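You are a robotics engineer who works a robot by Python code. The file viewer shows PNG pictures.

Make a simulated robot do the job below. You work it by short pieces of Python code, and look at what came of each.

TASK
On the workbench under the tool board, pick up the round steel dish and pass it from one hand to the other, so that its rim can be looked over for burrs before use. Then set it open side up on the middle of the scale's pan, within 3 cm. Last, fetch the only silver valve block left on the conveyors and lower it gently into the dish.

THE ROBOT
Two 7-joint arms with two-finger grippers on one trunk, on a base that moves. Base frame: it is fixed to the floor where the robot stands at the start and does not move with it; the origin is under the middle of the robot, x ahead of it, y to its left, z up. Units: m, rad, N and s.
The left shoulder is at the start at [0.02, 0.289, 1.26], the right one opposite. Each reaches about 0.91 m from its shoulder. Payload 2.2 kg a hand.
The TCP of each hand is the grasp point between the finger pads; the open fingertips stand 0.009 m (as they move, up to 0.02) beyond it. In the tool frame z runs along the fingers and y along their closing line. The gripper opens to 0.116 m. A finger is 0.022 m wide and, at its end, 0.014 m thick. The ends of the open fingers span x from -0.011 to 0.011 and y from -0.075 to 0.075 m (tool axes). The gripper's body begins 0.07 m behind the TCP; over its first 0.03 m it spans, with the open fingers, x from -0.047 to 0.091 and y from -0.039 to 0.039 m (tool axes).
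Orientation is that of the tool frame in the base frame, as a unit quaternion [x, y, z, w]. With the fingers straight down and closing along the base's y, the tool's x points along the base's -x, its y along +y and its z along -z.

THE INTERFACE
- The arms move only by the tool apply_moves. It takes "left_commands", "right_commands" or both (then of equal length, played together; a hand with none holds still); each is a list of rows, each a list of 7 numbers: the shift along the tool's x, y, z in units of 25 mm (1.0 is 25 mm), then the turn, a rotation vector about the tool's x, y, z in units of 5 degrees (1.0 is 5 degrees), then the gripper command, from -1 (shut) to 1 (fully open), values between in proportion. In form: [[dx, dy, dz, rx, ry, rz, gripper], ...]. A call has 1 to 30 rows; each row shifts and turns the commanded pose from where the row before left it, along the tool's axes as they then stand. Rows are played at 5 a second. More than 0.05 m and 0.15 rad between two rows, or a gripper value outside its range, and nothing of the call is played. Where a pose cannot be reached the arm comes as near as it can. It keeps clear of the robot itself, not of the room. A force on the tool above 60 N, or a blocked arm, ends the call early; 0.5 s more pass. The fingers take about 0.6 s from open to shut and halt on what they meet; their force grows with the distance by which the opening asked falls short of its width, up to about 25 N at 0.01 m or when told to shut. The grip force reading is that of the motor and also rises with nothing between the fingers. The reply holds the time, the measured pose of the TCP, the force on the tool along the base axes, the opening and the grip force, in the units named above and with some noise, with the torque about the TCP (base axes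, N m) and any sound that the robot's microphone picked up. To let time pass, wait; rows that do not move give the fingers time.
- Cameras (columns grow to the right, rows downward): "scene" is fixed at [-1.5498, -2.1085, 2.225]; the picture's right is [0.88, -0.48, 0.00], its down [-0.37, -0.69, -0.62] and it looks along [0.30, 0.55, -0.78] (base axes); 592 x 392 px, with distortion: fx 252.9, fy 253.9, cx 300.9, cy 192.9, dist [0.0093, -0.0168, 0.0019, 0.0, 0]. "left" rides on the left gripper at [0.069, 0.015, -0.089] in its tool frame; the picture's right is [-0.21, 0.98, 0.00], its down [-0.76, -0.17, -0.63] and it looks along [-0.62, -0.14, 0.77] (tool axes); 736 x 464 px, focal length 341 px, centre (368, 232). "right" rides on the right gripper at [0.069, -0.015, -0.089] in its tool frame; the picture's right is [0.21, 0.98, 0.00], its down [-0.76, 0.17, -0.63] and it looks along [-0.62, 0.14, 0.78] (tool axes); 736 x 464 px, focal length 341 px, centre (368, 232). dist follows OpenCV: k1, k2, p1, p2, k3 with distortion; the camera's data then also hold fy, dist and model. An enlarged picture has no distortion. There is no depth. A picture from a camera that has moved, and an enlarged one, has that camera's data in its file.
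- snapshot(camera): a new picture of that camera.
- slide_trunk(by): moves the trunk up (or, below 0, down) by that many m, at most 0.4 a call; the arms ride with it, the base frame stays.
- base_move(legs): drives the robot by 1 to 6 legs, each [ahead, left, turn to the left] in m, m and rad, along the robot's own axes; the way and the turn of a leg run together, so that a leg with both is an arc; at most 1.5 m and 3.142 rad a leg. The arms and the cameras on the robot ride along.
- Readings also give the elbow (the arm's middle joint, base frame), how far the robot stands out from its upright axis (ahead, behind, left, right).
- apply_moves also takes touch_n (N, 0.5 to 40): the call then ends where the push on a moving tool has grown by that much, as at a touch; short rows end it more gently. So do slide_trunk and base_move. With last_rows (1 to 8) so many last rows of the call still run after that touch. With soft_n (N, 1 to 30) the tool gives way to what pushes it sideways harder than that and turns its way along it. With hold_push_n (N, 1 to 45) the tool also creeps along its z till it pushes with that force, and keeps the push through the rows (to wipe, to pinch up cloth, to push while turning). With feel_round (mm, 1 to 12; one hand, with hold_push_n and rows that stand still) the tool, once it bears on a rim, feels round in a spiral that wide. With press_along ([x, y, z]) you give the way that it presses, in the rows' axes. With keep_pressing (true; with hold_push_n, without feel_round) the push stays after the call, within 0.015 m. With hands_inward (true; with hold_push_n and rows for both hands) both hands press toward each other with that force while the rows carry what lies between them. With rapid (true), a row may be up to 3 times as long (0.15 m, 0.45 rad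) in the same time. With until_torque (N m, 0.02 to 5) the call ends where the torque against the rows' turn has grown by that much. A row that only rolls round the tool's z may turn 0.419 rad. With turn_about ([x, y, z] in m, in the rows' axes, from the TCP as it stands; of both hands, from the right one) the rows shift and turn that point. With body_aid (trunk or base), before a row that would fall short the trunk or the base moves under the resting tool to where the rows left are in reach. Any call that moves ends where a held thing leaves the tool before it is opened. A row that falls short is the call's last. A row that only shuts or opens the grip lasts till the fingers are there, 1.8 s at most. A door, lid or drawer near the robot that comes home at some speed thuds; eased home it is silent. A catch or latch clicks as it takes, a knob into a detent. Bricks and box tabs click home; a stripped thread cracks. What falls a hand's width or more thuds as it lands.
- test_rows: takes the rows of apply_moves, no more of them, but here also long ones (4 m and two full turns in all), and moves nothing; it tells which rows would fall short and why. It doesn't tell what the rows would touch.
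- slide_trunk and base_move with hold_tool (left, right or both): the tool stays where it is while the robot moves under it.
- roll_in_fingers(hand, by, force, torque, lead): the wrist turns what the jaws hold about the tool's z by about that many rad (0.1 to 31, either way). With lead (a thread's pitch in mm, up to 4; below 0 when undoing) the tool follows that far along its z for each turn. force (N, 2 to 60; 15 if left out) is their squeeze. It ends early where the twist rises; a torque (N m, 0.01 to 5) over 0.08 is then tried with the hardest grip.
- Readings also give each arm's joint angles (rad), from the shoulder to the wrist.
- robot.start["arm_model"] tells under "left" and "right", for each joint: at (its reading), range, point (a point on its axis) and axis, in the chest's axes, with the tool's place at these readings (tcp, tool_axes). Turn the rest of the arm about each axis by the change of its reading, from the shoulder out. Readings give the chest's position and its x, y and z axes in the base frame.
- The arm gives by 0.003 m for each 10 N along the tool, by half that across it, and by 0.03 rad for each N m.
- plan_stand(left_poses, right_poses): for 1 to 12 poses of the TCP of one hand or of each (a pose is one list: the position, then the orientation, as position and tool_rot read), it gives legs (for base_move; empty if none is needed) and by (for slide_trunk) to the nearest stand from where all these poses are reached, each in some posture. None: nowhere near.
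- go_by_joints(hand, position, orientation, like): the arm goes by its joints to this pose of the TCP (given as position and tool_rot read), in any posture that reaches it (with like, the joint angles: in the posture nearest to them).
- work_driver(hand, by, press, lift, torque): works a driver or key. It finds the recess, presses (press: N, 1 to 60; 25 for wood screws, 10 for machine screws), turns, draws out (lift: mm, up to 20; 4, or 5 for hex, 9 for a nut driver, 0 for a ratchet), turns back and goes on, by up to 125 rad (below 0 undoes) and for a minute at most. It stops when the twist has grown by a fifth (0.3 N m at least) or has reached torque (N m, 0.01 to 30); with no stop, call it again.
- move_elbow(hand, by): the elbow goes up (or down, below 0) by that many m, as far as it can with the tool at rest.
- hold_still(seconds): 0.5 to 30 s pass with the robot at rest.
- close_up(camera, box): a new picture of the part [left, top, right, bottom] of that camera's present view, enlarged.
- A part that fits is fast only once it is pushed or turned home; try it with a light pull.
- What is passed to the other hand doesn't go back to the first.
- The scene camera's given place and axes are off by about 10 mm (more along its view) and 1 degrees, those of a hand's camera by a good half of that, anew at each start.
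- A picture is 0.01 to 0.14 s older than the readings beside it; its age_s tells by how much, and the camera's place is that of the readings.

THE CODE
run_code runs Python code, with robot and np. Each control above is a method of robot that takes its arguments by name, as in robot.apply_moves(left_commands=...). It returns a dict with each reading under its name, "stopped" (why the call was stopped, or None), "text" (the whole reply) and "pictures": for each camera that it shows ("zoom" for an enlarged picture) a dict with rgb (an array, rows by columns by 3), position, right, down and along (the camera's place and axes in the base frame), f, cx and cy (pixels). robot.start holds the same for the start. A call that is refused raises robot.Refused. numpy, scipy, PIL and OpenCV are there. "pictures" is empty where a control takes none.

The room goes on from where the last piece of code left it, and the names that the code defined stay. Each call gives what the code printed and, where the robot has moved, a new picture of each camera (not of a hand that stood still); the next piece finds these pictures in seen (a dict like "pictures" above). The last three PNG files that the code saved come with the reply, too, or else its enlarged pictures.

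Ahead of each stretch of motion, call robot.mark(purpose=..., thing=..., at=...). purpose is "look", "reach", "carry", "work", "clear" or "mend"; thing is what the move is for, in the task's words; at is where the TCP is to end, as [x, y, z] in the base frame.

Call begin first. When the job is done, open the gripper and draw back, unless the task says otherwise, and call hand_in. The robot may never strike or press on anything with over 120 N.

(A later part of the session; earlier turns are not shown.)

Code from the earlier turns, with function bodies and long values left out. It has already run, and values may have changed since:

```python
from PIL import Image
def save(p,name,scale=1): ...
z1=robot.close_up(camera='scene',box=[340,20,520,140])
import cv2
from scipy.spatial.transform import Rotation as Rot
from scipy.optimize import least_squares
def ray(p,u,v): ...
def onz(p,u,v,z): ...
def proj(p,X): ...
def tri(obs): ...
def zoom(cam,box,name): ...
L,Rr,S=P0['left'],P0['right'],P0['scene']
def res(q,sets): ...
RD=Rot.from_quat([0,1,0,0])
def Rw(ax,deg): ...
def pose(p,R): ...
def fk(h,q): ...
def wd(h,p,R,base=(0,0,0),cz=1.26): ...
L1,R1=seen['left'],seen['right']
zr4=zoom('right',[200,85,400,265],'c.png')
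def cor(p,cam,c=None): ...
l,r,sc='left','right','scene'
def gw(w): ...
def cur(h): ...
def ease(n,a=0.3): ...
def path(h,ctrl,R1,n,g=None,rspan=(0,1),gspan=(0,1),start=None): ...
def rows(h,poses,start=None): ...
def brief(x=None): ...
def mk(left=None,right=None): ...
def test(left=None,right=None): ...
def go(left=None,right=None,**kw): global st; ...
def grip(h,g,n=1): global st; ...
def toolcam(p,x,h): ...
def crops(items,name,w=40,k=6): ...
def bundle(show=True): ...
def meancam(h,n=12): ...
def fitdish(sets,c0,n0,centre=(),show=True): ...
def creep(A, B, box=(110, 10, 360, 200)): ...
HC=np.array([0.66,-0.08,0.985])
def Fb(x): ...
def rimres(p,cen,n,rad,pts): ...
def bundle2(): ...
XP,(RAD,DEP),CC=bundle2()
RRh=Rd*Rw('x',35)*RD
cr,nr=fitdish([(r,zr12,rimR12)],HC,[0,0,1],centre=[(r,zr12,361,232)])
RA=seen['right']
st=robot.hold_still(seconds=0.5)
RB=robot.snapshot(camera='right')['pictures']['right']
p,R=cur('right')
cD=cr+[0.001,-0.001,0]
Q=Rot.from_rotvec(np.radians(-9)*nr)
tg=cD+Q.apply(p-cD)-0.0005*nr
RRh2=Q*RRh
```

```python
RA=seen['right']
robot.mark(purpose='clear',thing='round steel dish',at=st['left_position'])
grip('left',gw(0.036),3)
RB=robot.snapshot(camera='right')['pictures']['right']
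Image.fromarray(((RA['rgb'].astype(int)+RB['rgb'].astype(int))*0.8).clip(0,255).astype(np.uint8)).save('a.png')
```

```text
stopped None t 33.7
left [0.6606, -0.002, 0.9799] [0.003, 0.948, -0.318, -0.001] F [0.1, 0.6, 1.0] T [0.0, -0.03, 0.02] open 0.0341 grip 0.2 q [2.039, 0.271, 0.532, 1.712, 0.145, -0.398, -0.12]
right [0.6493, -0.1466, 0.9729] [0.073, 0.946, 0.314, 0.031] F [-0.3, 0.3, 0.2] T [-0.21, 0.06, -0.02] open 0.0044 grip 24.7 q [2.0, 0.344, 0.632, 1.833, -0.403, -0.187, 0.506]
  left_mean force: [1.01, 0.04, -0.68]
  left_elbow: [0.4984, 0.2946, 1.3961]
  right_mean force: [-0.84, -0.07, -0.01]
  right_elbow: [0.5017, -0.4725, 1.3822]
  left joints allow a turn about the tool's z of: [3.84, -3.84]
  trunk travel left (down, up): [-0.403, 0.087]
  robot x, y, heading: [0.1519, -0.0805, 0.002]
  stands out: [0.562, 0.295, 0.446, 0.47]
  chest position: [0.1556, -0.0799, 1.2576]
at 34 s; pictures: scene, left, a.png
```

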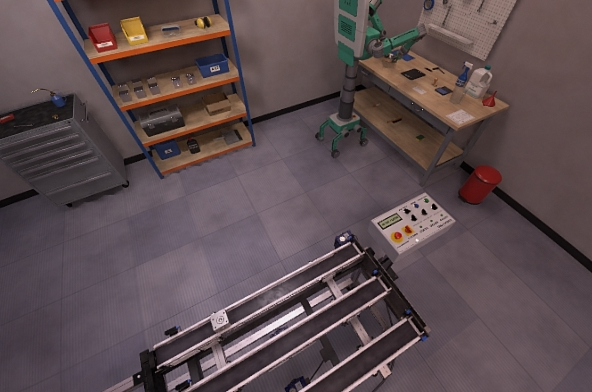

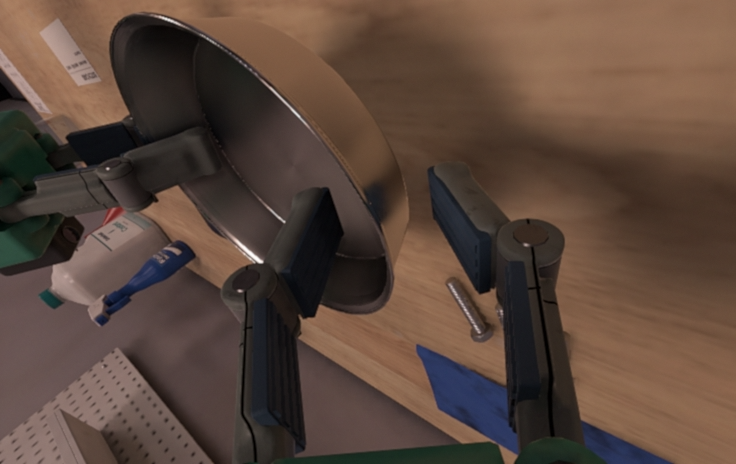

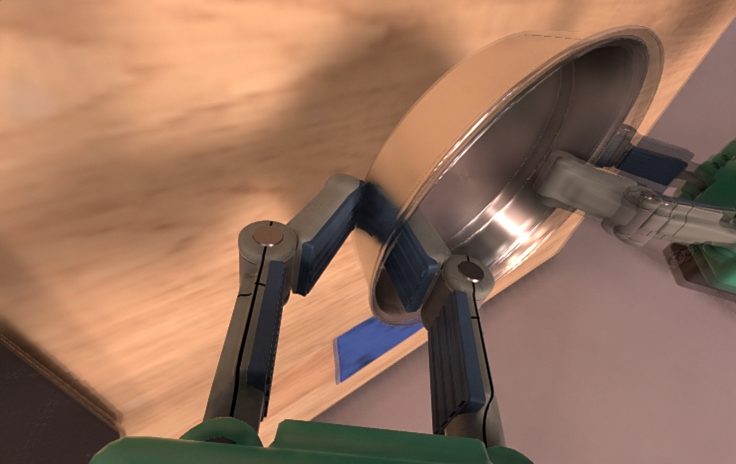

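```python
zr15=zoom('right',[316,0,676,340],'a.png')
q=cor(zr4,r)
E={'near':[(240,32),(380,62),(500,91)],'far':[(240,405),(340,422),(440,438)],'right':[(180,80),(184,220),(189,360)],'left':[(543,150),(513,280),(482,405)]}
for k,v in E.items(): print(k,[np.round(onz(q,*a,0.900),4)[:2] for a in v])
print('T',onz(q,244,92,0.903))
print('stamp top',tri([(cor(R1,r),76,200),(cor(Rr,r),50,272),(cor(z1['pictures']['zoom'],sc),311,197)]))
```

```text
near [array([ 0.6518, -0.4183]), array([ 0.6511, -0.357 ]), array([ 0.6519, -0.3023])]
far [array([ 0.8734, -0.4169]), array([ 0.8732, -0.3578]), array([ 0.8721, -0.2971])]
right [array([ 0.6798, -0.4448]), array([ 0.7532, -0.4454]), array([ 0.8454, -0.4456])]
left [array([ 0.6753, -0.277 ]), array([ 0.7501, -0.2764]), array([ 0.8399, -0.2769])]
T [ 0.6774703  -0.41552788  0.903     ]
stamp top (array([ 0.80566925, -0.61136157,  0.95131724]), [0.0008007718833501256, 0.0010524099615899158, 0.0015339176445892248])
at 34 s; pictures: a.png
```

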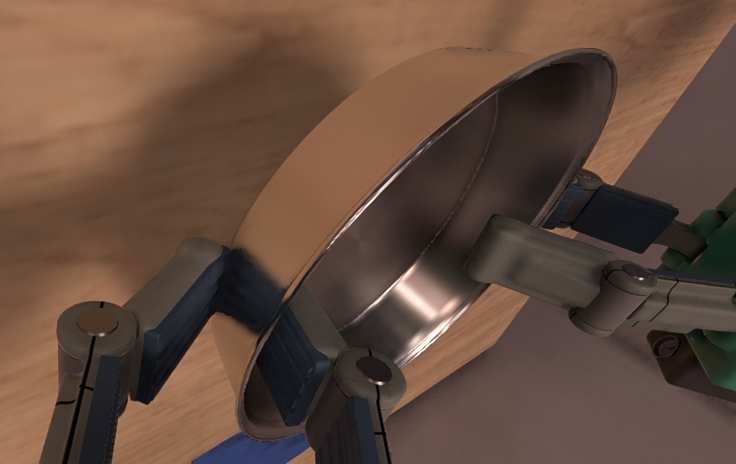

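```python
rimR15=[(237,410),(247,365),(305,272),(340,225),(390,176),(440,129),(490,89),(540,59),(580,47),(608,54),(618,82),(610,122),(590,160),(247,436),(275,441),(440,338),(475,302)]
cr,nr=fitdish([(r,zr15,rimR15)],HC,[0,0,1],centre=[(r,zr15,358,243)])
p,R=cur('right');cTr=R.inv().apply(cr-p);nTr=R.inv().apply(nr);TIP=np.array([0,0,0.016]);dR=(cTr-TIP)@nTr;print(cTr,nTr,dR)
ax=np.cross(nr,[0,0,1]);Rlev=Rot.from_rotvec(ax/np.linalg.norm(ax)*np.arccos(nr[2]))*R
SC=np.array([0.767,-0.361,0.940])
pS=SC-Rlev.apply(cTr);print(pS)
pl0,Rl0=cur('left');appL=np.array([0,np.sin(np.radians(20)),np.cos(np.radians(20))])
REST=np.array([0.56,0.15,1.17])
pl=path('left',[pl0+0.11*appL,REST],RD,12,g=gw(0.06),rspan=(0.25,1),gspan=(0.3,1));pl+= [pl[-1]]*12
pr=[(p,R,-1)]*4+path('right',[(p+pS)/2+[0,0,0.02],pS+[0,0,0.016]],Rlev,20)
t=test(left=pl,right=pr)
if 'every row is in reach' in t['text'] and dR>0.02:
    robot.mark(purpose='carry',thing='round steel dish',at=pS.tolist())
    go(left=pl,right=pr)
    zs7=zoom('scene',[392,55,434,83],'a.png')
```

```text
rim centre [ 0.6646 -0.0729  0.9851] n [0.064 0.005 0.998] tilt 3.7 res [-0.6  0.8 -1.1  1.2 -1.8 -0.7  0.8  1.6  0.6 -1.2 -0.   2.5  1.4 -0.4
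  0.1 -0.3 -1.9  1.6 -3.3]
[-0.00366045  0.06747001  0.03526049] [-0.07542577  0.6093659  -0.78929345] 0.02618784067475446
[ 0.75252267 -0.43458981  0.92644085]
left_commands 24 max step 0.032210490381579845 max turn 0.1027501565420747
right_commands 24 max step 0.02198212495512663 max turn 0.004611796446494227
every row is in reach
stopped None t 39.6
left [0.5592, 0.1493, 1.1698] [-0.004, 1.0, 0.001, 0.001] F [0.2, 0.3, 0.4] T [0.01, 0.01, 0.01] open 0.0595 grip 0.0 q [2.857, -0.026, 0.152, 2.091, -0.023, -0.759, 0.175]
right [0.7517, -0.4325, 0.9418] [0.062, 0.944, 0.319, 0.058] F [0.1, 0.2, -0.4] T [-0.22, 0.07, 0.02] open 0.0044 grip 24.9 q [1.745, 0.826, 0.801, 1.302, -0.428, -0.775, -0.072]
  left_elbow: [0.3018, 0.195, 1.6009]
  right_elbow: [0.4356, -0.6179, 1.2814]
  left joints allow a turn about the tool's z of: [4.189, -1.222]
  right joints allow a turn about the tool's z of: [3.84, -3.142]
  trunk travel left (down, up): [-0.403, 0.087]
  robot x, y, heading: [0.1519, -0.0805, 0.002]
  stands out: [0.637, 0.295, 0.345, 0.624]
  chest position: [0.1562, -0.0817, 1.2588]
at 40 s; pictures: scene, right, left, a.png
```

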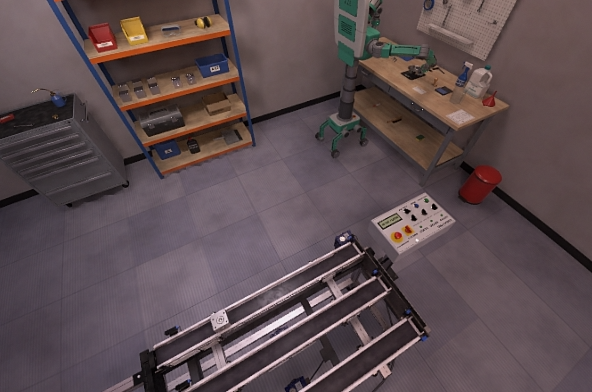

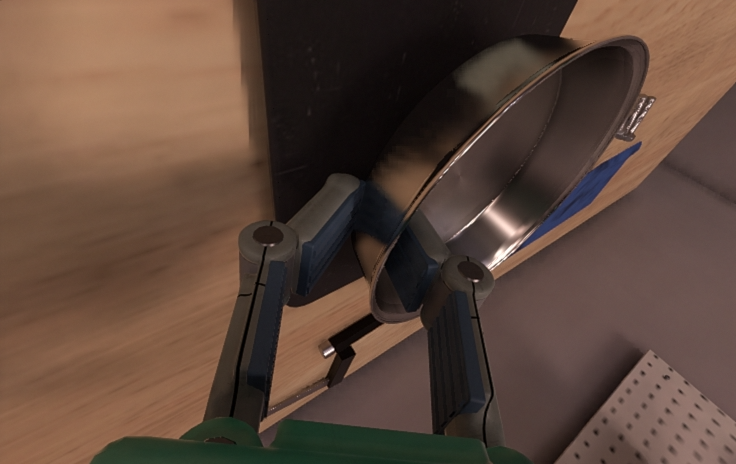

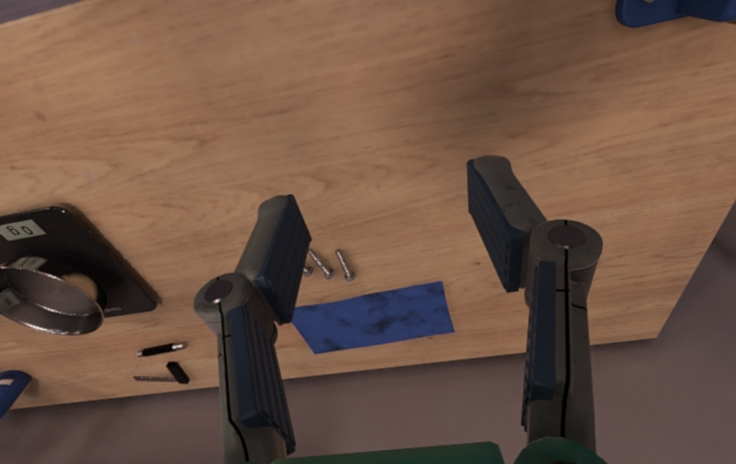

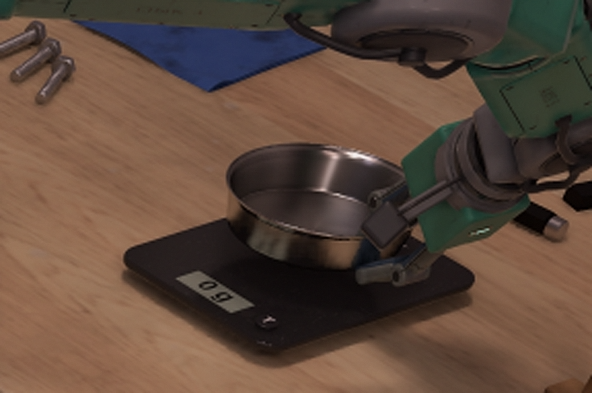

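```python
p,R=cur('right');tip0=p+R.apply(TIP);tip1=pS+Rlev.apply(TIP)+[0,0,0.0005]
rad=(SC-tip1);rad[2]=0;rad/=np.linalg.norm(rad);tan=np.cross(rad,[0,0,1]);print(tan)
ps=[];e1=np.r_[ease(7),1,1,1];e2=np.r_[0,0,0,ease(7)]
for u,w in zip(e1,e2):
    Ru=Rot.from_rotvec(-np.radians(20)*w*tan)*Rlev
    ps.append((tip0+(tip1-tip0)*(0.8*u+0.2*w)-Ru.apply(TIP),Ru,-1))
print(ps[-1][1].as_matrix()[:,2])
t=test(right=ps)
if 'every row is in reach' in t['text']:
    robot.mark(purpose='carry',thing='round steel dish',at=ps[-1][0].tolist())
    go(right=ps,touch_n=8)
    zs7=zoom('scene',[392,55,434,83],'a.png');zl16=zoom('left',[0,190,200,350],'b.png')
```

```text
[ 0.98295532 -0.18384461  0.        ]
[ 0.09927045  0.29229116 -0.95116311]
right_commands 10 max step 0.0024477731482352282 max turn 0.07123792865282969
every row is in reach
stopped None t 42.5
left [0.5591, 0.1494, 1.1698] [-0.004, 1.0, 0.001, 0.001] F [1.2, 0.4, 0.2] T [-0.02, -0.04, 0.04] open 0.0595 grip 0.0 q [2.857, -0.028, 0.154, 2.089, -0.023, -0.761, 0.175]
right [0.754, -0.4302, 0.9301] [0.063, 0.985, 0.152, 0.045] F [-1.0, 0.7, 0.2] T [0.04, 0.0, 0.0] open 0.0043 grip 23.9 q [1.906, 0.616, 0.532, 1.36, -0.627, -0.684, 0.241]
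  left_elbow: [0.3006, 0.1919, 1.5993]
  right_elbow: [0.4664, -0.5635, 1.3344]
  right joints allow a turn about the tool's z of: [3.84, -3.491]
  trunk travel left (down, up): [-0.403, 0.087]
  robot x, y, heading: [0.1519, -0.0805, 0.002]
  stands out: [0.643, 0.295, 0.346, 0.568]
  chest position: [0.1548, -0.0809, 1.2578]
at 43 s; pictures: scene, right, a.png, b.png
```

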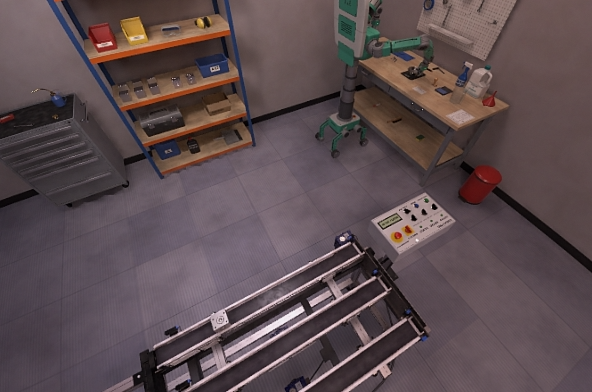

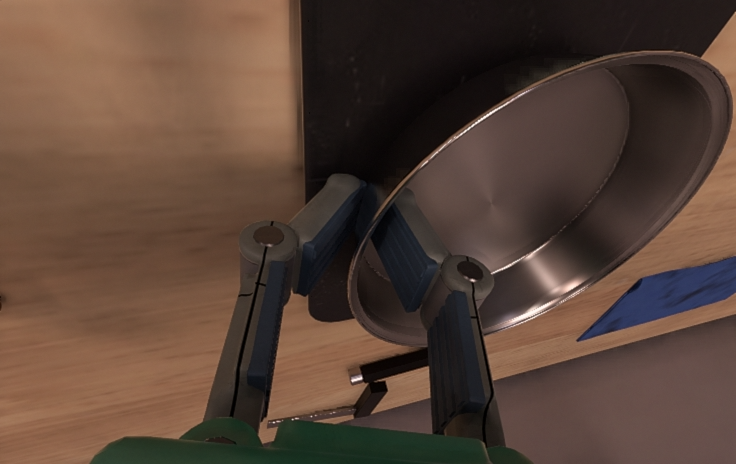

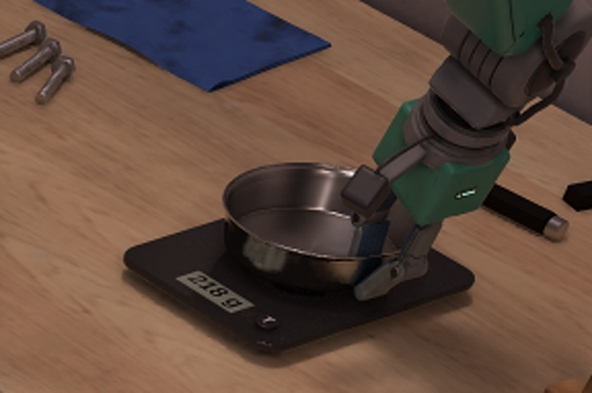

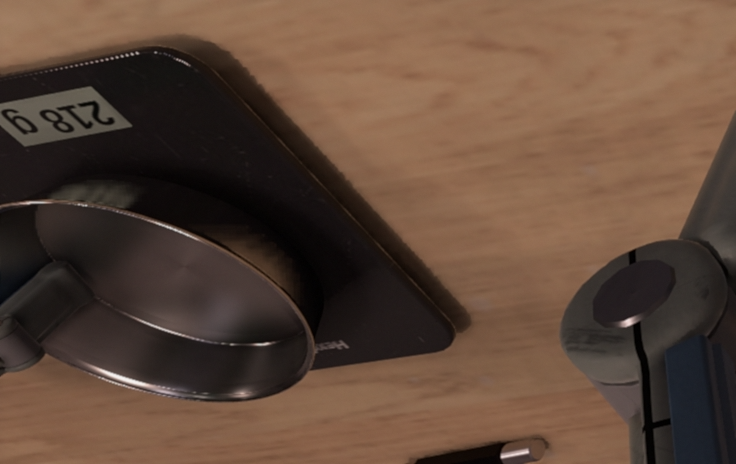

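```python
RESTR=np.array([0.58,-0.32,1.15])
robot.mark(purpose='clear',thing='round steel dish',at=RESTR.tolist())
grip('right',gw(0.026))
p,R=cur('right')
go(right=path('right',[p+[0.0,-0.012,0.06],p+[0,-0.02,0.15],RESTR],RD,11,g=1.0,rspan=(0.2,1),gspan=(0.3,1)))
zs7=zoom('scene',[392,55,434,83],'a.png');zr16=zoom('right',[190,90,450,290],'b.png')
```

```text
stopped None t 43.6
left [0.5592, 0.1493, 1.1699] [-0.004, 1.0, 0.001, 0.001] F [-0.4, 0.3, -0.8] T [-0.02, -0.04, 0.0] open 0.0595 grip 0.0 q [2.857, -0.028, 0.154, 2.089, -0.023, -0.761, 0.175]
right [0.7548, -0.4307, 0.9296] [0.064, 0.985, 0.152, 0.044] F [0.7, -0.2, 1.7] T [0.0, -0.01, -0.02] open 0.0246 grip 0.0 q [1.906, 0.616, 0.532, 1.358, -0.625, -0.688, 0.239]
  left_mean force: [0.15, 0.13, -0.09]
  left_elbow: [0.3006, 0.1919, 1.5993]
  right_mean force: [0.17, 0.2, -0.52]
  right_elbow: [0.4701, -0.5654, 1.3339]
  right joints allow a turn about the tool's z of: [3.84, -3.491]
  trunk travel left (down, up): [-0.403, 0.087]
  robot x, y, heading: [0.1519, -0.0805, 0.002]
  stands out: [0.643, 0.295, 0.346, 0.568]
  chest position: [0.1548, -0.081, 1.2578]
stopped None t 46.5
left [0.5591, 0.1498, 1.1697] [-0.004, 1.0, 0.0, 0.001] F [0.2, 0.6, -0.1] T [0.02, 0.02, -0.01] open 0.0595 grip 0.1 q [2.854, -0.03, 0.155, 2.086, -0.023, -0.761, 0.176]
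right [0.5775, -0.3212, 1.1522] [-0.002, 1.0, 0.001, 0.002] F [0.2, 0.4, 0.5] T [0.02, -0.01, -0.02] open 0.1144 grip 0.0 q [2.662, 0.398, 0.452, 2.053, -0.709, -0.901, 0.747]
  left_elbow: [0.3004, 0.1937, 1.598]
  right_elbow: [0.3532, -0.4986, 1.552]
  right joints allow a turn about the tool's z of: [3.316, -4.189]
  trunk travel left (down, up): [-0.403, 0.087]
  robot x, y, heading: [0.1519, -0.0805, 0.002]
  stands out: [0.484, 0.295, 0.347, 0.493]
  chest position: [0.1537, -0.0802, 1.2585]
at 47 s; pictures: scene, right, a.png, b.png
```

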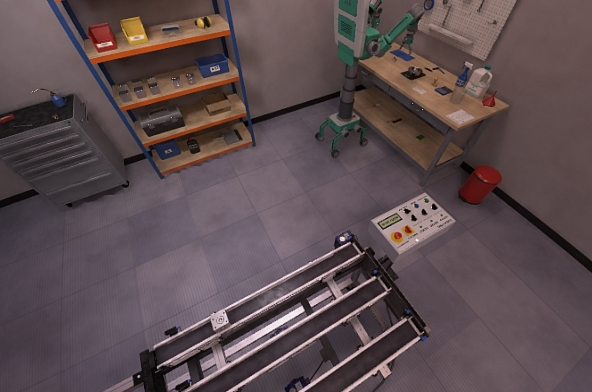

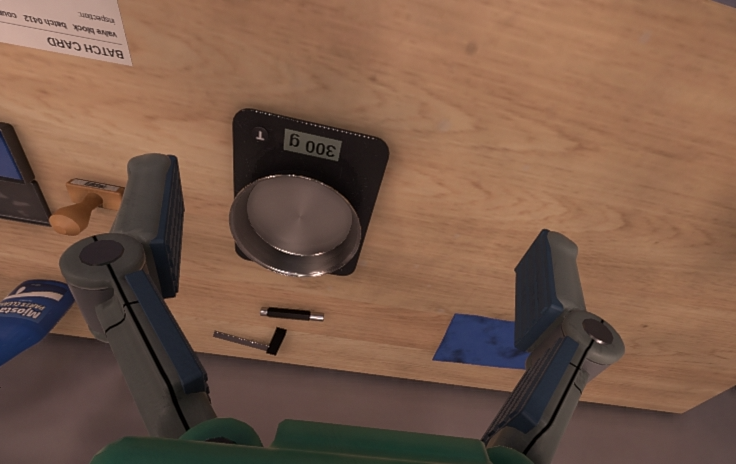

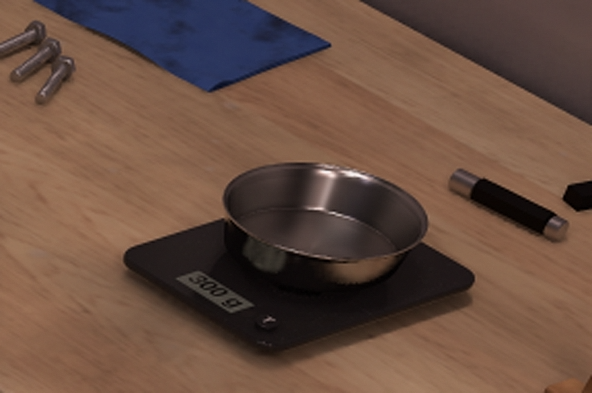

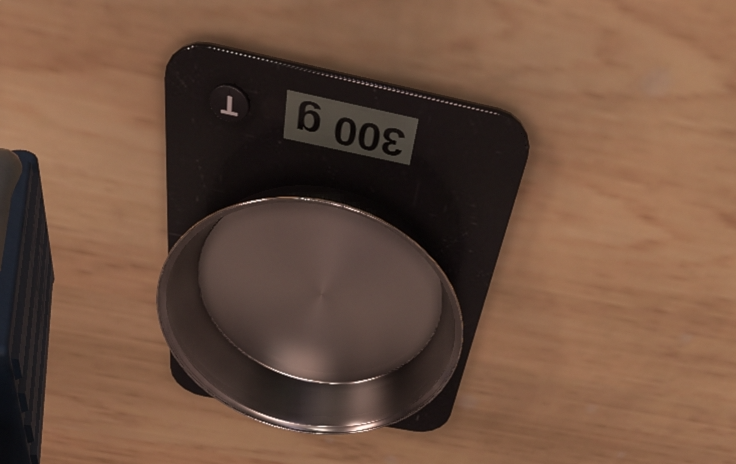

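```python
q=cor(zr16,r);DISH=onz(q,322,296,0.910);print('dish',DISH,'lcd',onz(q,418,118,0.9),onz(q,287,90,0.9))
zc1=zoom('scene',[100,290,253,392],'a.png')
zc2=zoom('scene',[290,180,470,300],'b.png')
zc3=zoom('scene',[250,270,440,392],'c.png')
Sc=cor(S,sc)
print('rack feet',[np.round(onz(Sc,*a,0),2) for a in [(162,178),(254,146)]],'cabinet',[np.round(onz(Sc,*a,0),2) for a in [(127,187),(70,207)]],'bin',np.round(onz(Sc,471,197,0),2))
for z in (0.8,0.9,1.0): print('panel',z,[np.round(onz(Sc,*a,z),2)[:2] for a in [(371,220),(425,193),(456,221),(399,254)]])
```

```text
dish [ 0.77072594 -0.36316447  0.91      ] lcd [ 0.66512866 -0.33152734  0.9       ] [ 0.66574447 -0.39138732  0.9       ]
rack feet [array([-2.03,  0.4 ,  0.  ]), array([-0.87,  0.4 ,  0.  ])] cabinet [array([-2.41,  0.45,  0.  ]), array([-2.98,  0.45,  0.  ])] bin [ 0.92 -1.52  0.  ]
panel 0.8 [array([-0.71, -1.55]), array([-0.23, -1.55]), array([-0.22, -1.82]), array([-0.71, -1.82])]
panel 0.9 [array([-0.77, -1.59]), array([-0.32, -1.59]), array([-0.32, -1.84]), array([-0.77, -1.84])]
panel 1.0 [array([-0.83, -1.62]), array([-0.41, -1.63]), array([-0.41, -1.86]), array([-0.83, -1.86])]
at 47 s; pictures: a.png, b.png, c.png
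```

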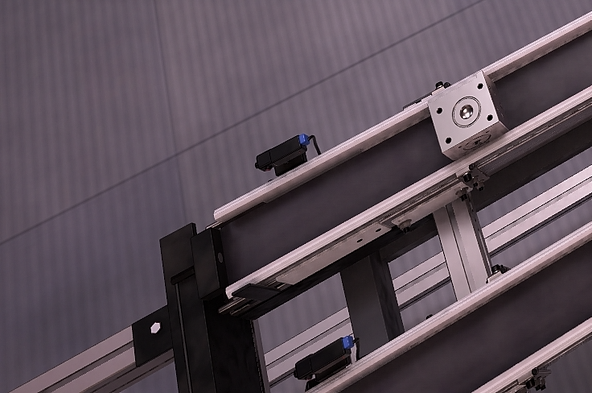

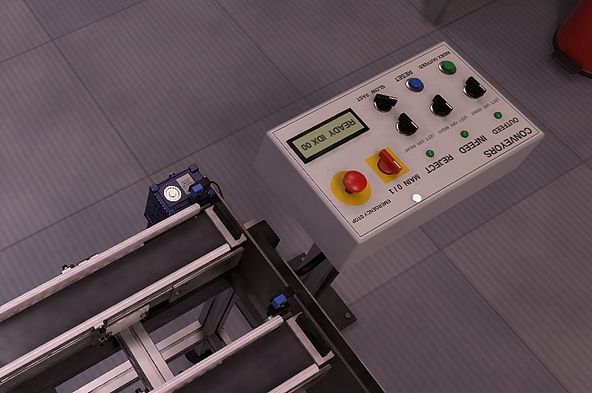

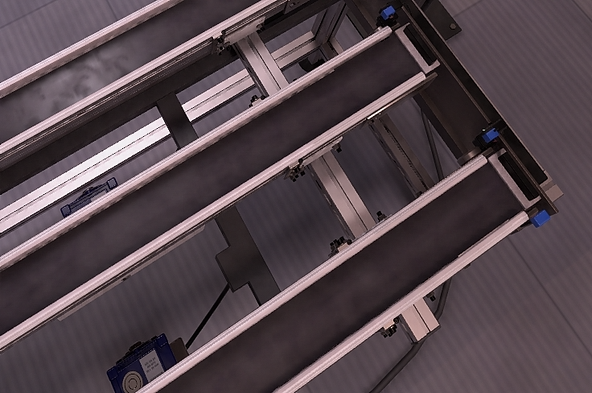

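```python
def legs_to(wps):
    x,y,h=st['robot x, y, heading'];out=[]
    for X,Y,H in wps:
        d=np.array([np.cos(h)*(X-x)+np.sin(h)*(Y-y),-np.sin(h)*(X-x)+np.cos(h)*(Y-y)]);t=H-h
        V=np.eye(2) if abs(t)<1e-6 else np.array([[np.sin(t),-(1-np.cos(t))],[1-np.cos(t),np.sin(t)]])/t
        a=np.linalg.solve(V,d);out.append([float(a[0]),float(a[1]),float(t)]);x,y,h=X,Y,H
    return out
lg=legs_to([(-0.70,-0.52,-np.pi/4),(-1.52,-1.12,-np.pi/2)]);print(lg)
robot.mark(purpose='reach',thing='silver valve block',at=[-1.76,-1.675,0.9])
st=robot.base_move(legs=lg);brief()
```

```text
[[-0.6358957038327245, -0.7506764505306179, -0.7873981633974483], [0.2468224223881581, -1.013028197173421, -0.7853981633974483]]
stopped None t 56.5
left [-1.3038, -1.5323, 1.1695] [0.706, 0.708, 0.0, 0.001] F [-0.6, 0.2, -0.4] T [-0.01, -0.07, -0.04] open 0.0595 grip 0.0 q [2.852, -0.023, 0.148, 2.087, -0.024, -0.761, 0.171]
right [-1.7736, -1.5504, 1.1512] [0.706, 0.708, 0.0, 0.004] F [-0.5, -0.1, 0.2] T [-0.02, -0.02, 0.0] open 0.1144 grip 0.1 q [2.662, 0.393, 0.457, 2.051, -0.705, -0.902, 0.75]
  left_elbow: [-1.2536, -1.2804, 1.6002]
  right_elbow: [-1.943, -1.3242, 1.5495]
  trunk travel left (down, up): [-0.403, 0.087]
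  robot x, y, heading: [-1.531, -1.1192, -1.574]
  stands out: [0.484, 0.31, 0.342, 0.498]
  chest position: [-1.536, -1.1268, 1.2591]
  cut short: leg 1, 2
at 56 s; pictures: scene, right, left
```

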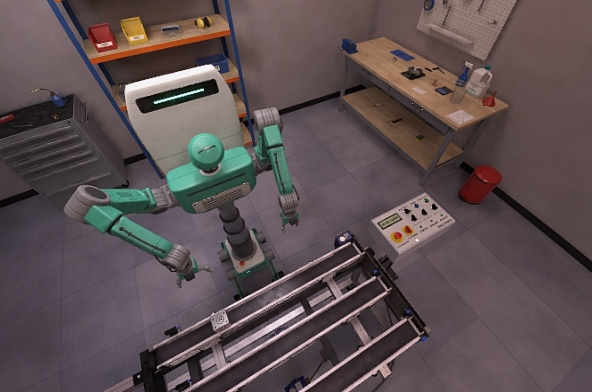

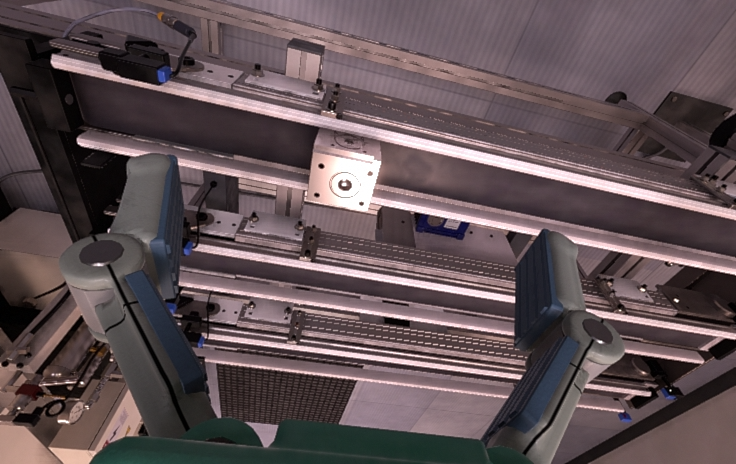

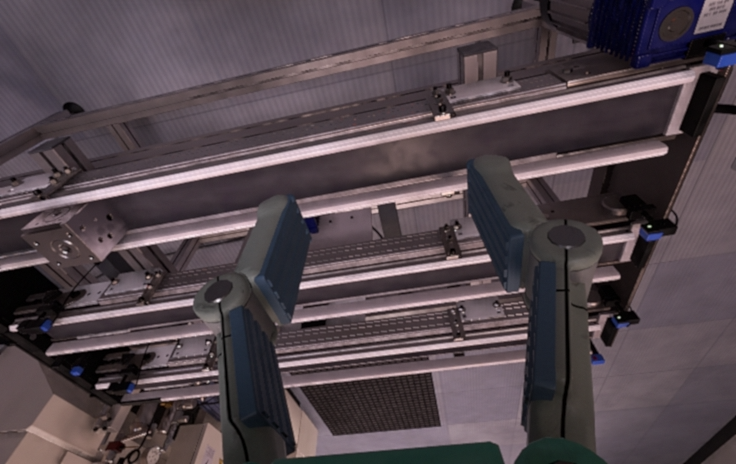

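```python
R20,L20=seen['right'],seen['left']
zr20=zoom('right',[275,105,425,225],'a.png')
zl20=zoom('left',[0,175,160,285],'b.png')
zs20=zoom('scene',[195,303,245,337],'c.png')
```

```text
at 56 s; pictures: a.png, b.png, c.png
```

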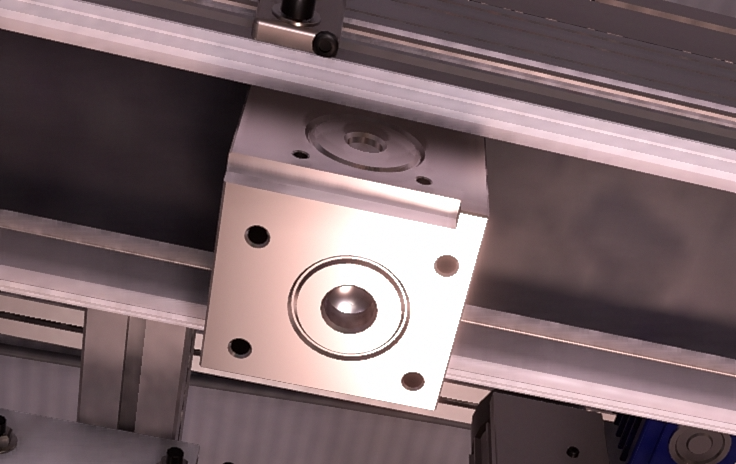

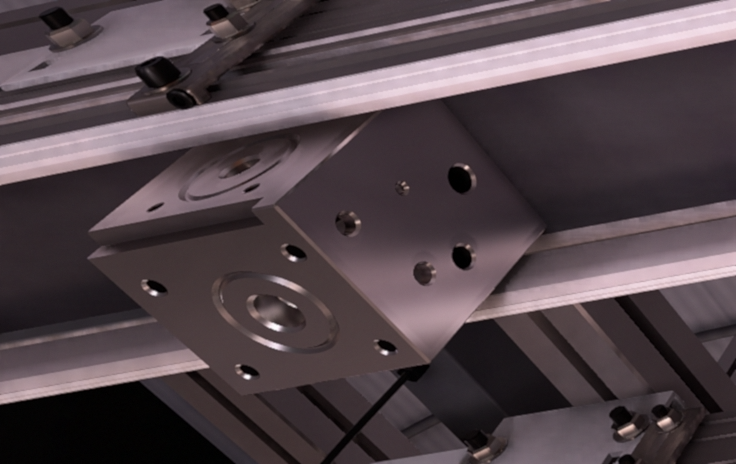

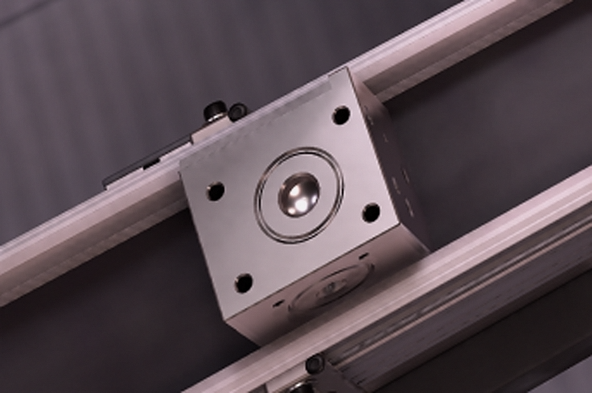

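```python
qr,ql,qs=cor(zr20,r),cor(zl20,l),cor(zs20,sc)
BP={'h1':((257,236),(153,288),(215,191)),'h2':((446,265),(293,252),(341,115)),'h3':((413,381),(385,347),(371,212)),'h4':((240,347),(247,372),(243,283)),
'near+x':((488,217),(273,205),(346,66)),'far+x':((435,411),(428,363),(400,223)),'far-x':((200,366),(240,394),(224,320)),'near-x step':((224,182),(88,258),(180,172))}
BX={}
for k,(a,b,c_) in BP.items():
    X,e=tri([(qr,*a),(ql,*b)]);X3,e3=tri([(qr,*a),(ql,*b),(qs,*c_)]);BX[k]=X;print(k,np.round(X,4),np.round(e,4),np.round(X3,4),np.round(e3,4))
o,d=ray(ql,545,229);t_=(BX['far+x'][0]-o[0])/d[0];print('bottom corner',o+d*t_)
print('rail end near',tri([(cor(R20,r),52,61),(cor(zc1,sc),215,215)]),'far',tri([(cor(R20,r),78,138),(cor(zc1,sc),226,293)]))
print('bolt',tri([(qr,325,43),(ql,181,98)]))
```

```text
h1 [-1.8024 -1.6713  0.9027] [0.0011 0.0011] [-1.7929 -1.6675  0.9079] [0.0092 0.002  0.0099]
h2 [-1.7471 -1.668   0.9024] [0.0011 0.0011] [-1.7387 -1.6647  0.9066] [0.0089 0.0024 0.01  ]
h3 [-1.7477 -1.7102  0.9028] [0.001 0.001] [-1.7394 -1.7062  0.9072] [0.0089 0.0023 0.0099]
h4 [-1.8021 -1.7105  0.9027] [0.0012 0.0012] [-1.7928 -1.7061  0.9078] [0.0091 0.002  0.0098]
near+x [-1.739  -1.6502  0.9022] [0.0012 0.0012] [-1.7308 -1.6472  0.9063] [0.0088 0.0026 0.01  ]
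far+x [-1.7385 -1.7196  0.9031] [0.001 0.001] [-1.7304 -1.7158  0.9072] [0.0087 0.0024 0.01  ]
far-x [-1.8133 -1.7199  0.9026] [0.0006 0.0006] [-1.8036 -1.7152  0.9079] [0.0093 0.0015 0.0099]
near-x step [-1.8138 -1.6569  0.9016] [0.0009 0.0009] [-1.8039 -1.6532  0.9072] [0.0095 0.0017 0.0102]
bottom corner [-1.73848437 -1.72139673  0.83064529]
rail end near (array([-2.07116282, -1.63408335,  0.87474955]), [0.00920695679586377, 0.009206956795863344]) far (array([-2.07633315, -1.72116172,  0.86702496]), [0.009472746849120193, 0.00947274684911993])
bolt (array([-1.79348122, -1.6299343 ,  0.85540745]), [0.001330933979178633, 0.0013309339791783413])
at 56 s; pictures: none, as the robot has not moved
```

```python
RB_=Rw('z',-90)*RD;GB=np.array([-1.776,-1.685,0.881])
pr=path('right',[GB+[0,0,0.17],GB+[0,0,0.08],GB],RB_,12)
t=test(right=pr)
if 'every row is in reach' in t['text']:
    robot.mark(purpose='reach',thing='silver valve block',at=GB.tolist())
    go(right=pr)
    zoom('left',[0,175,160,285],'a.png')
```

```text
right_commands 12 max step 0.038946388389892506 max turn 0.0010102990485475638
every row is in reach
stopped None t 59.9
left [-1.3017, -1.5326, 1.1694] [0.706, 0.708, 0.0, 0.0] F [1.1, -0.9, 0.7] T [0.03, 0.03, 0.01] open 0.0595 grip 0.1 q [2.855, -0.028, 0.155, 2.087, -0.023, -0.763, 0.175]
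right [-1.775, -1.6852, 0.8811] [0.706, 0.708, 0.001, -0.001] F [0.4, 0.4, -0.5] T [-0.02, 0.0, 0.01] open 0.1144 grip 0.1 q [1.901, 0.22, 0.401, 1.456, -0.815, -0.641, 0.632]
  left_elbow: [-1.254, -1.2741, 1.599]
  right_elbow: [-1.8848, -1.492, 1.3504]
  right joints allow a turn about the tool's z of: [3.491, -3.84]
  trunk travel left (down, up): [-0.403, 0.087]
  robot x, y, heading: [-1.5305, -1.119, -1.573]
  stands out: [0.622, 0.309, 0.347, 0.43]
  chest position: [-1.5307, -1.1275, 1.2591]
at 60 s; pictures: scene, right, a.png
```

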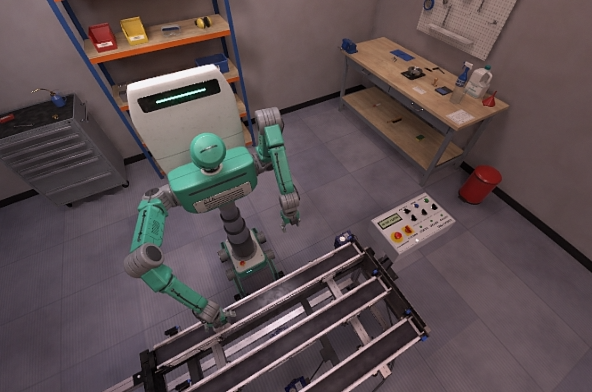

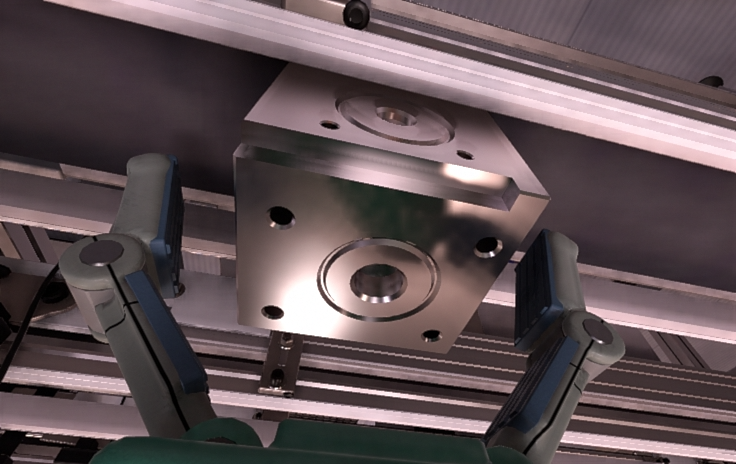

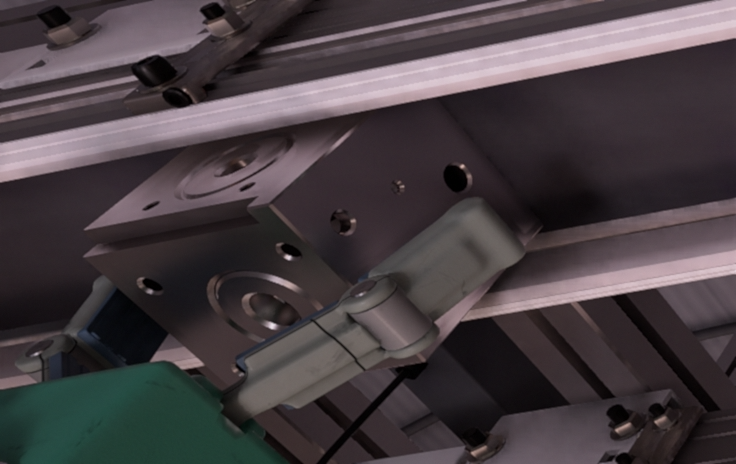

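```python
R21=seen['right'];q=cor(R21,r)
uv={'h1':(281,217),'h2':(487,248),'h3':(431,336),'h4':(273,312),'near+x':(550,197),'far+x':(449,352),'far-x':(238,323),'near-x step':(234,155)}
names=list(uv);M=np.array([BX[k] for k in names]);C0=np.array([-1.776,-1.685,0.9025])
def fitblock(q,uv,R0,c0):
    names=list(uv);M=np.array([BX[k] for k in names])-C0;U=np.array([uv[k] for k in names])
    f=least_squares(lambda x:(proj(q,x[:3]+(Rot.from_rotvec(x[3:])*R0).apply(M))-U).ravel(),np.r_[c0,0,0,0]);print('top centre',np.round(f.x[:3],4),'rot',np.round(np.degrees(f.x[3:]),1),'rms',np.sqrt(np.mean(f.fun**2)));return f.x
x=fitblock(q,uv,Rot.identity(),C0);p,R=cur('right');off=x[:3]-p;print(off)
if np.abs(off[:2]).max()<0.005:
    grip('right',-1,2)
    p,R=cur('right');zgrasp=p[2];RA=robot.snapshot(camera='right')['pictures']['right']
    robot.mark(purpose='carry',thing='silver valve block',at=[0.771,-0.363,0.962])
    go(right=path('right',[p+[0,0,0.045]],RB_,6))
    RB=robot.snapshot(camera='right')['pictures']['right']
    Image.fromarray(((RA['rgb'].astype(int)+RB['rgb'].astype(int))*0.5).clip(0,255).astype(np.uint8)).save('a.png')
```

```text
top centre [-1.7746 -1.6822  0.9038] rot [0.1 0.4 0.1] rms 1.0304763710595262
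[0.00043073 0.00302577 0.0227241 ]
stopped None t 61.2
left [-1.3017, -1.5326, 1.1694] [0.706, 0.708, 0.0, 0.0] F [-0.2, 0.0, -0.4] T [0.0, 0.03, 0.03] open 0.0595 grip 0.1 q [2.855, -0.028, 0.155, 2.087, -0.023, -0.763, 0.175]
right [-1.7744, -1.6848, 0.8798] [0.706, 0.708, 0.002, -0.001] F [0.2, -0.2, 0.2] T [-0.07, 0.29, -0.05] open 0.0776 grip 22.6 q [1.899, 0.22, 0.403, 1.452, -0.812, -0.642, 0.628]
  left_mean force: [0.12, -0.31, 0.09]
  left_elbow: [-1.254, -1.2741, 1.599]
  right_mean force: [0.29, -0.72, 0.45]
  right_elbow: [-1.884, -1.4908, 1.3503]
  right joints allow a turn about the tool's z of: [3.491, -3.84]
  trunk travel left (down, up): [-0.403, 0.087]
  robot x, y, heading: [-1.5305, -1.119, -1.573]
  stands out: [0.623, 0.309, 0.347, 0.429]
  chest position: [-1.5306, -1.1277, 1.2591]
stopped None t 62.8
left [-1.3017, -1.5338, 1.1686] [0.706, 0.708, 0.0, -0.001] F [-0.2, 0.1, 0.2] T [0.0, -0.01, 0.02] open 0.0595 grip 0.1 q [2.857, -0.028, 0.155, 2.089, -0.021, -0.761, 0.175]
right [-1.774, -1.6857, 0.9268] [0.706, 0.708, 0.001, 0.0] F [-0.9, -0.6, -9.4] T [-0.03, -0.03, 0.01] open 0.0776 grip 21.9 q [2.004, 0.236, 0.407, 1.515, -0.785, -0.686, 0.621]
  left_elbow: [-1.254, -1.2741, 1.599]
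  right_elbow: [-1.8912, -1.4775, 1.3825]
  right joints allow a turn about the tool's z of: [3.316, -3.84]
  trunk travel left (down, up): [-0.403, 0.087]
  robot x, y, heading: [-1.5305, -1.119, -1.573]
  stands out: [0.622, 0.309, 0.346, 0.436]
  chest position: [-1.5309, -1.1284, 1.2587]
at 63 s; pictures: scene, right, a.png
```

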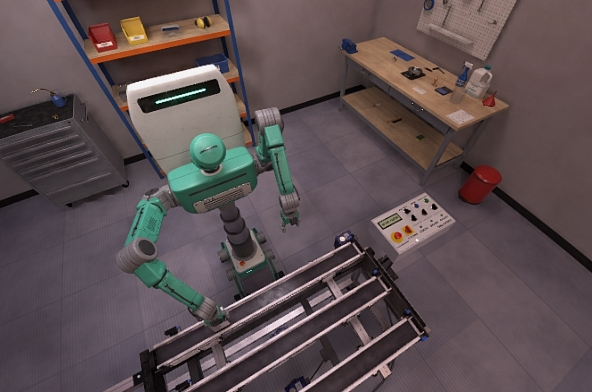

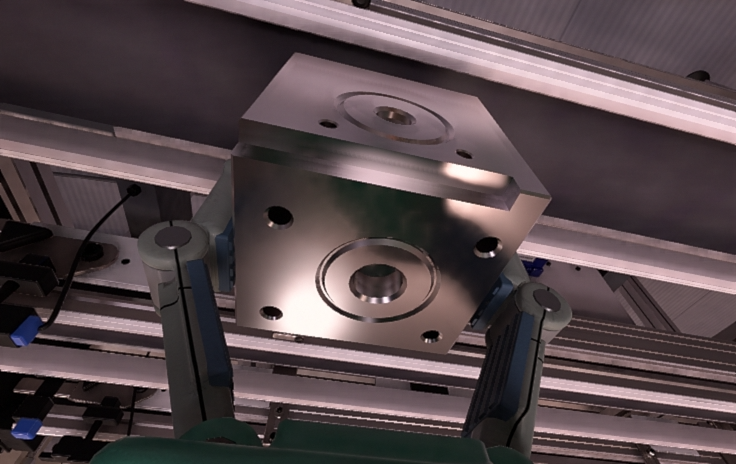

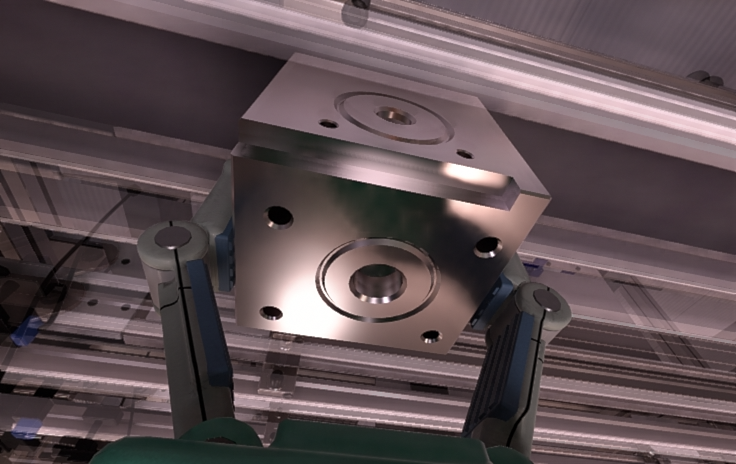

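```python
def slip(A,B):
    out=[]
    for (u,v) in [(279,217),(487,248),(431,336),(328,124)]:
        a=A['rgb'][v-10:v+11,u-16:u+17].astype(np.float32).mean(2);b=B['rgb'][v-30:v+31,u-36:u+37].astype(np.float32).mean(2)
        m=cv2.matchTemplate(b,a,cv2.TM_CCOEFF_NORMED);_,mx,_,loc=cv2.minMaxLoc(m);out.append((loc[0]-20,loc[1]-20))
    return np.array(out)
p,R=cur('right')
robot.mark(purpose='carry',thing='silver valve block',at=[0.771,-0.363,0.962])
go(right=path('right',[p+[0,0,0.13],[-1.79,-1.58,1.13]],RB_,12))
RC=robot.snapshot(camera='right')['pictures']['right'];sp=slip(RB,RC);print(sp)
if st['stopped'] is None and np.median(np.abs(sp).max(1))<=2:
    lg=legs_to([(-0.70,-0.52,-np.pi/4),(0.14,-0.08,0.0)]);print(lg)
    st=robot.base_move(legs=lg);brief()
```

```text
stopped None t 66.2
left [-1.302, -1.5335, 1.1687] [0.706, 0.708, 0.0, 0.0] F [-0.4, -0.6, 0.5] T [0.02, -0.01, -0.04] open 0.0595 grip 0.1 q [2.854, -0.028, 0.154, 2.087, -0.023, -0.763, 0.175]
right [-1.7891, -1.5779, 1.1291] [0.709, 0.706, -0.004, 0.002] F [-0.2, -0.7, -9.3] T [-0.04, 0.01, 0.04] open 0.0776 grip 22.6 q [2.585, 0.398, 0.419, 1.981, -0.74, -0.88, 0.714]
  left_elbow: [-1.2552, -1.277, 1.5984]
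  right_elbow: [-1.9479, -1.3466, 1.5333]
  right joints allow a turn about the tool's z of: [3.316, -4.014]
  trunk travel left (down, up): [-0.403, 0.087]
  robot x, y, heading: [-1.5305, -1.119, -1.573]
  stands out: [0.513, 0.309, 0.346, 0.495]
  chest position: [-1.533, -1.1293, 1.2601]
[[0 0]
 [0 0]
 [0 0]
 [0 0]]
[[-0.24291305188593948, 1.0224723440581236, 0.7876018366025517], [0.6235823411861181, 0.7470133861730769, 0.7853981633974483]]
stopped None t 76.1
left [0.5317, 0.153, 1.1684] [-0.003, 1.0, -0.003, -0.001] F [-0.4, -0.2, 0.0] T [-0.05, 0.02, -0.04] open 0.0595 grip 0.0 q [2.855, -0.028, 0.155, 2.089, -0.021, -0.763, 0.176]
right [0.5793, -0.3344, 1.1294] [0.001, 1.0, -0.004, 0.0] F [0.2, 0.2, -9.8] T [-0.04, -0.05, 0.01] open 0.0776 grip 22.7 q [2.585, 0.396, 0.419, 1.979, -0.738, -0.887, 0.712]
  left_elbow: [0.2748, 0.1949, 1.5998]
  right_elbow: [0.3498, -0.4985, 1.5355]
  trunk travel left (down, up): [-0.403, 0.087]
  robot x, y, heading: [0.1239, -0.0796, 0.001]
  stands out: [0.514, 0.304, 0.35, 0.489]
  chest position: [0.1288, -0.0783, 1.2583]
  cut short: leg 1, 2
at 76 s; pictures: scene, right, left
```

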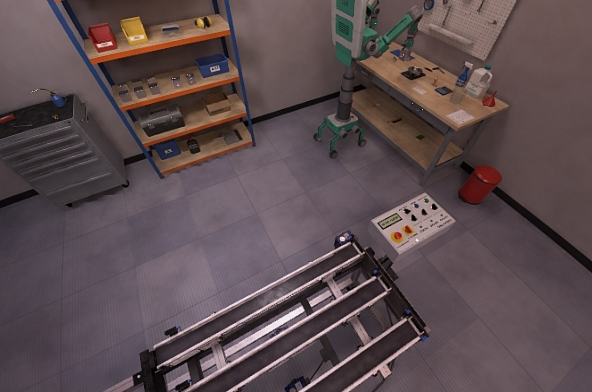

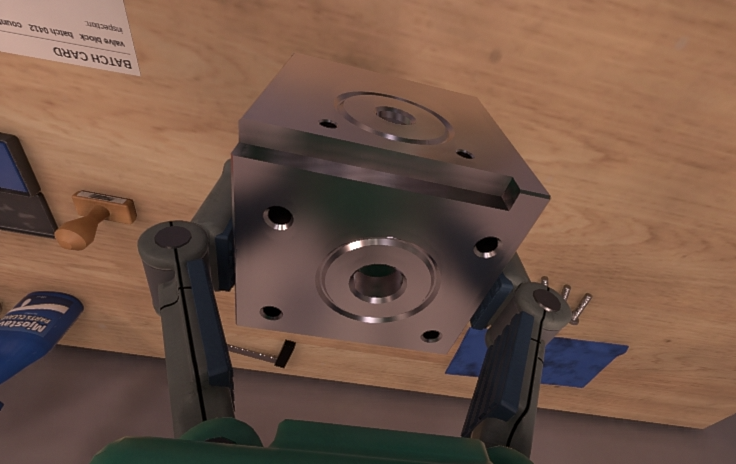

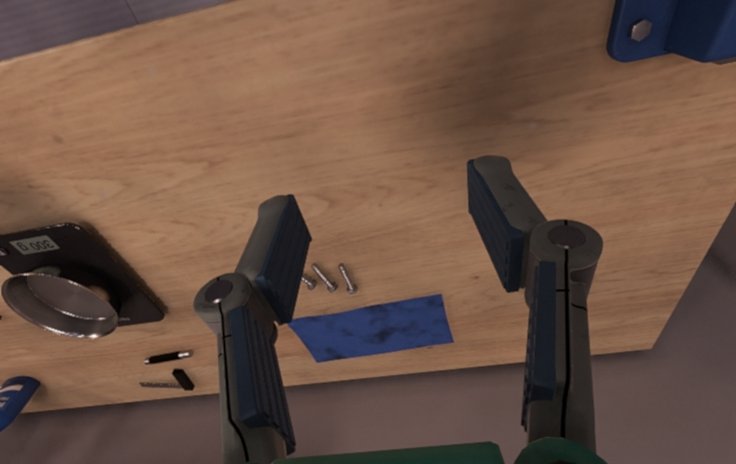

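```python
R22,L22=seen['right'],seen['left'];print(slip(RB,R22))
e1=onz(cor(R22,r),140,76,0.882)-XP['card'];e2=onz(cor(R22,r),628,345,0.882)-XP['c2'];e3=onz(cor(L22,l),442,294,0.882)-XP['c2'];print(e1,e2,e3)
PB=np.array([DISH[0]+0.002,DISH[1],0.959])
pr=path('right',[PB+[0,0,0.13],PB+[0,0,0.045]],RD,13)
t=test(right=pr+[(PB-[0,0,0.005],RD,-1)])if False else test(right=pr+[(PB,RD,-1)])
if 'every row is in reach' in t['text'] and np.abs(e1[:2]).max()<0.008:
    robot.mark(purpose='carry',thing='silver valve block',at=PB.tolist())
    go(right=pr)
    zs23=zoom('scene',[392,55,434,83],'a.png');zl23=zoom('left',[0,210,200,390],'b.png')
```

```text
[[ 0 -1]
 [ 0  0]
 [ 0  0]
 [ 0  0]]
[-0.00065714 -0.00069449  0.00012627] [-0.00777019 -0.00543466  0.00087169] [-0.00126039 -0.00015322  0.00087169]
right_commands 14 max step 0.04500000000000004 max turn 0.0009061719256243454
every row is in reach
stopped None t 79.6
left [0.5318, 0.1487, 1.1683] [-0.004, 1.0, -0.001, 0.0] F [-1.0, -0.2, -0.2] T [0.03, -0.03, -0.02] open 0.0595 grip 0.1 q [2.859, -0.028, 0.155, 2.091, -0.023, -0.763, 0.175]
right [0.7727, -0.3656, 1.0039] [0.002, 1.0, 0.002, 0.001] F [0.0, -0.2, -10.1] T [0.0, -0.04, 0.02] open 0.0776 grip 21.9 q [1.972, 0.283, 0.506, 1.136, -0.688, -1.011, 0.374]
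  left_elbow: [0.2709, 0.1925, 1.6024]
  right_elbow: [0.4775, -0.4549, 1.3727]
  right joints allow a turn about the tool's z of: [3.316, -3.491]
  trunk travel left (down, up): [-0.403, 0.087]
  robot x, y, heading: [0.1236, -0.08, 0.001]
  stands out: [0.703, 0.306, 0.346, 0.455]
  chest position: [0.1294, -0.0824, 1.2587]
at 80 s; pictures: scene, right, left, a.png, b.png
```

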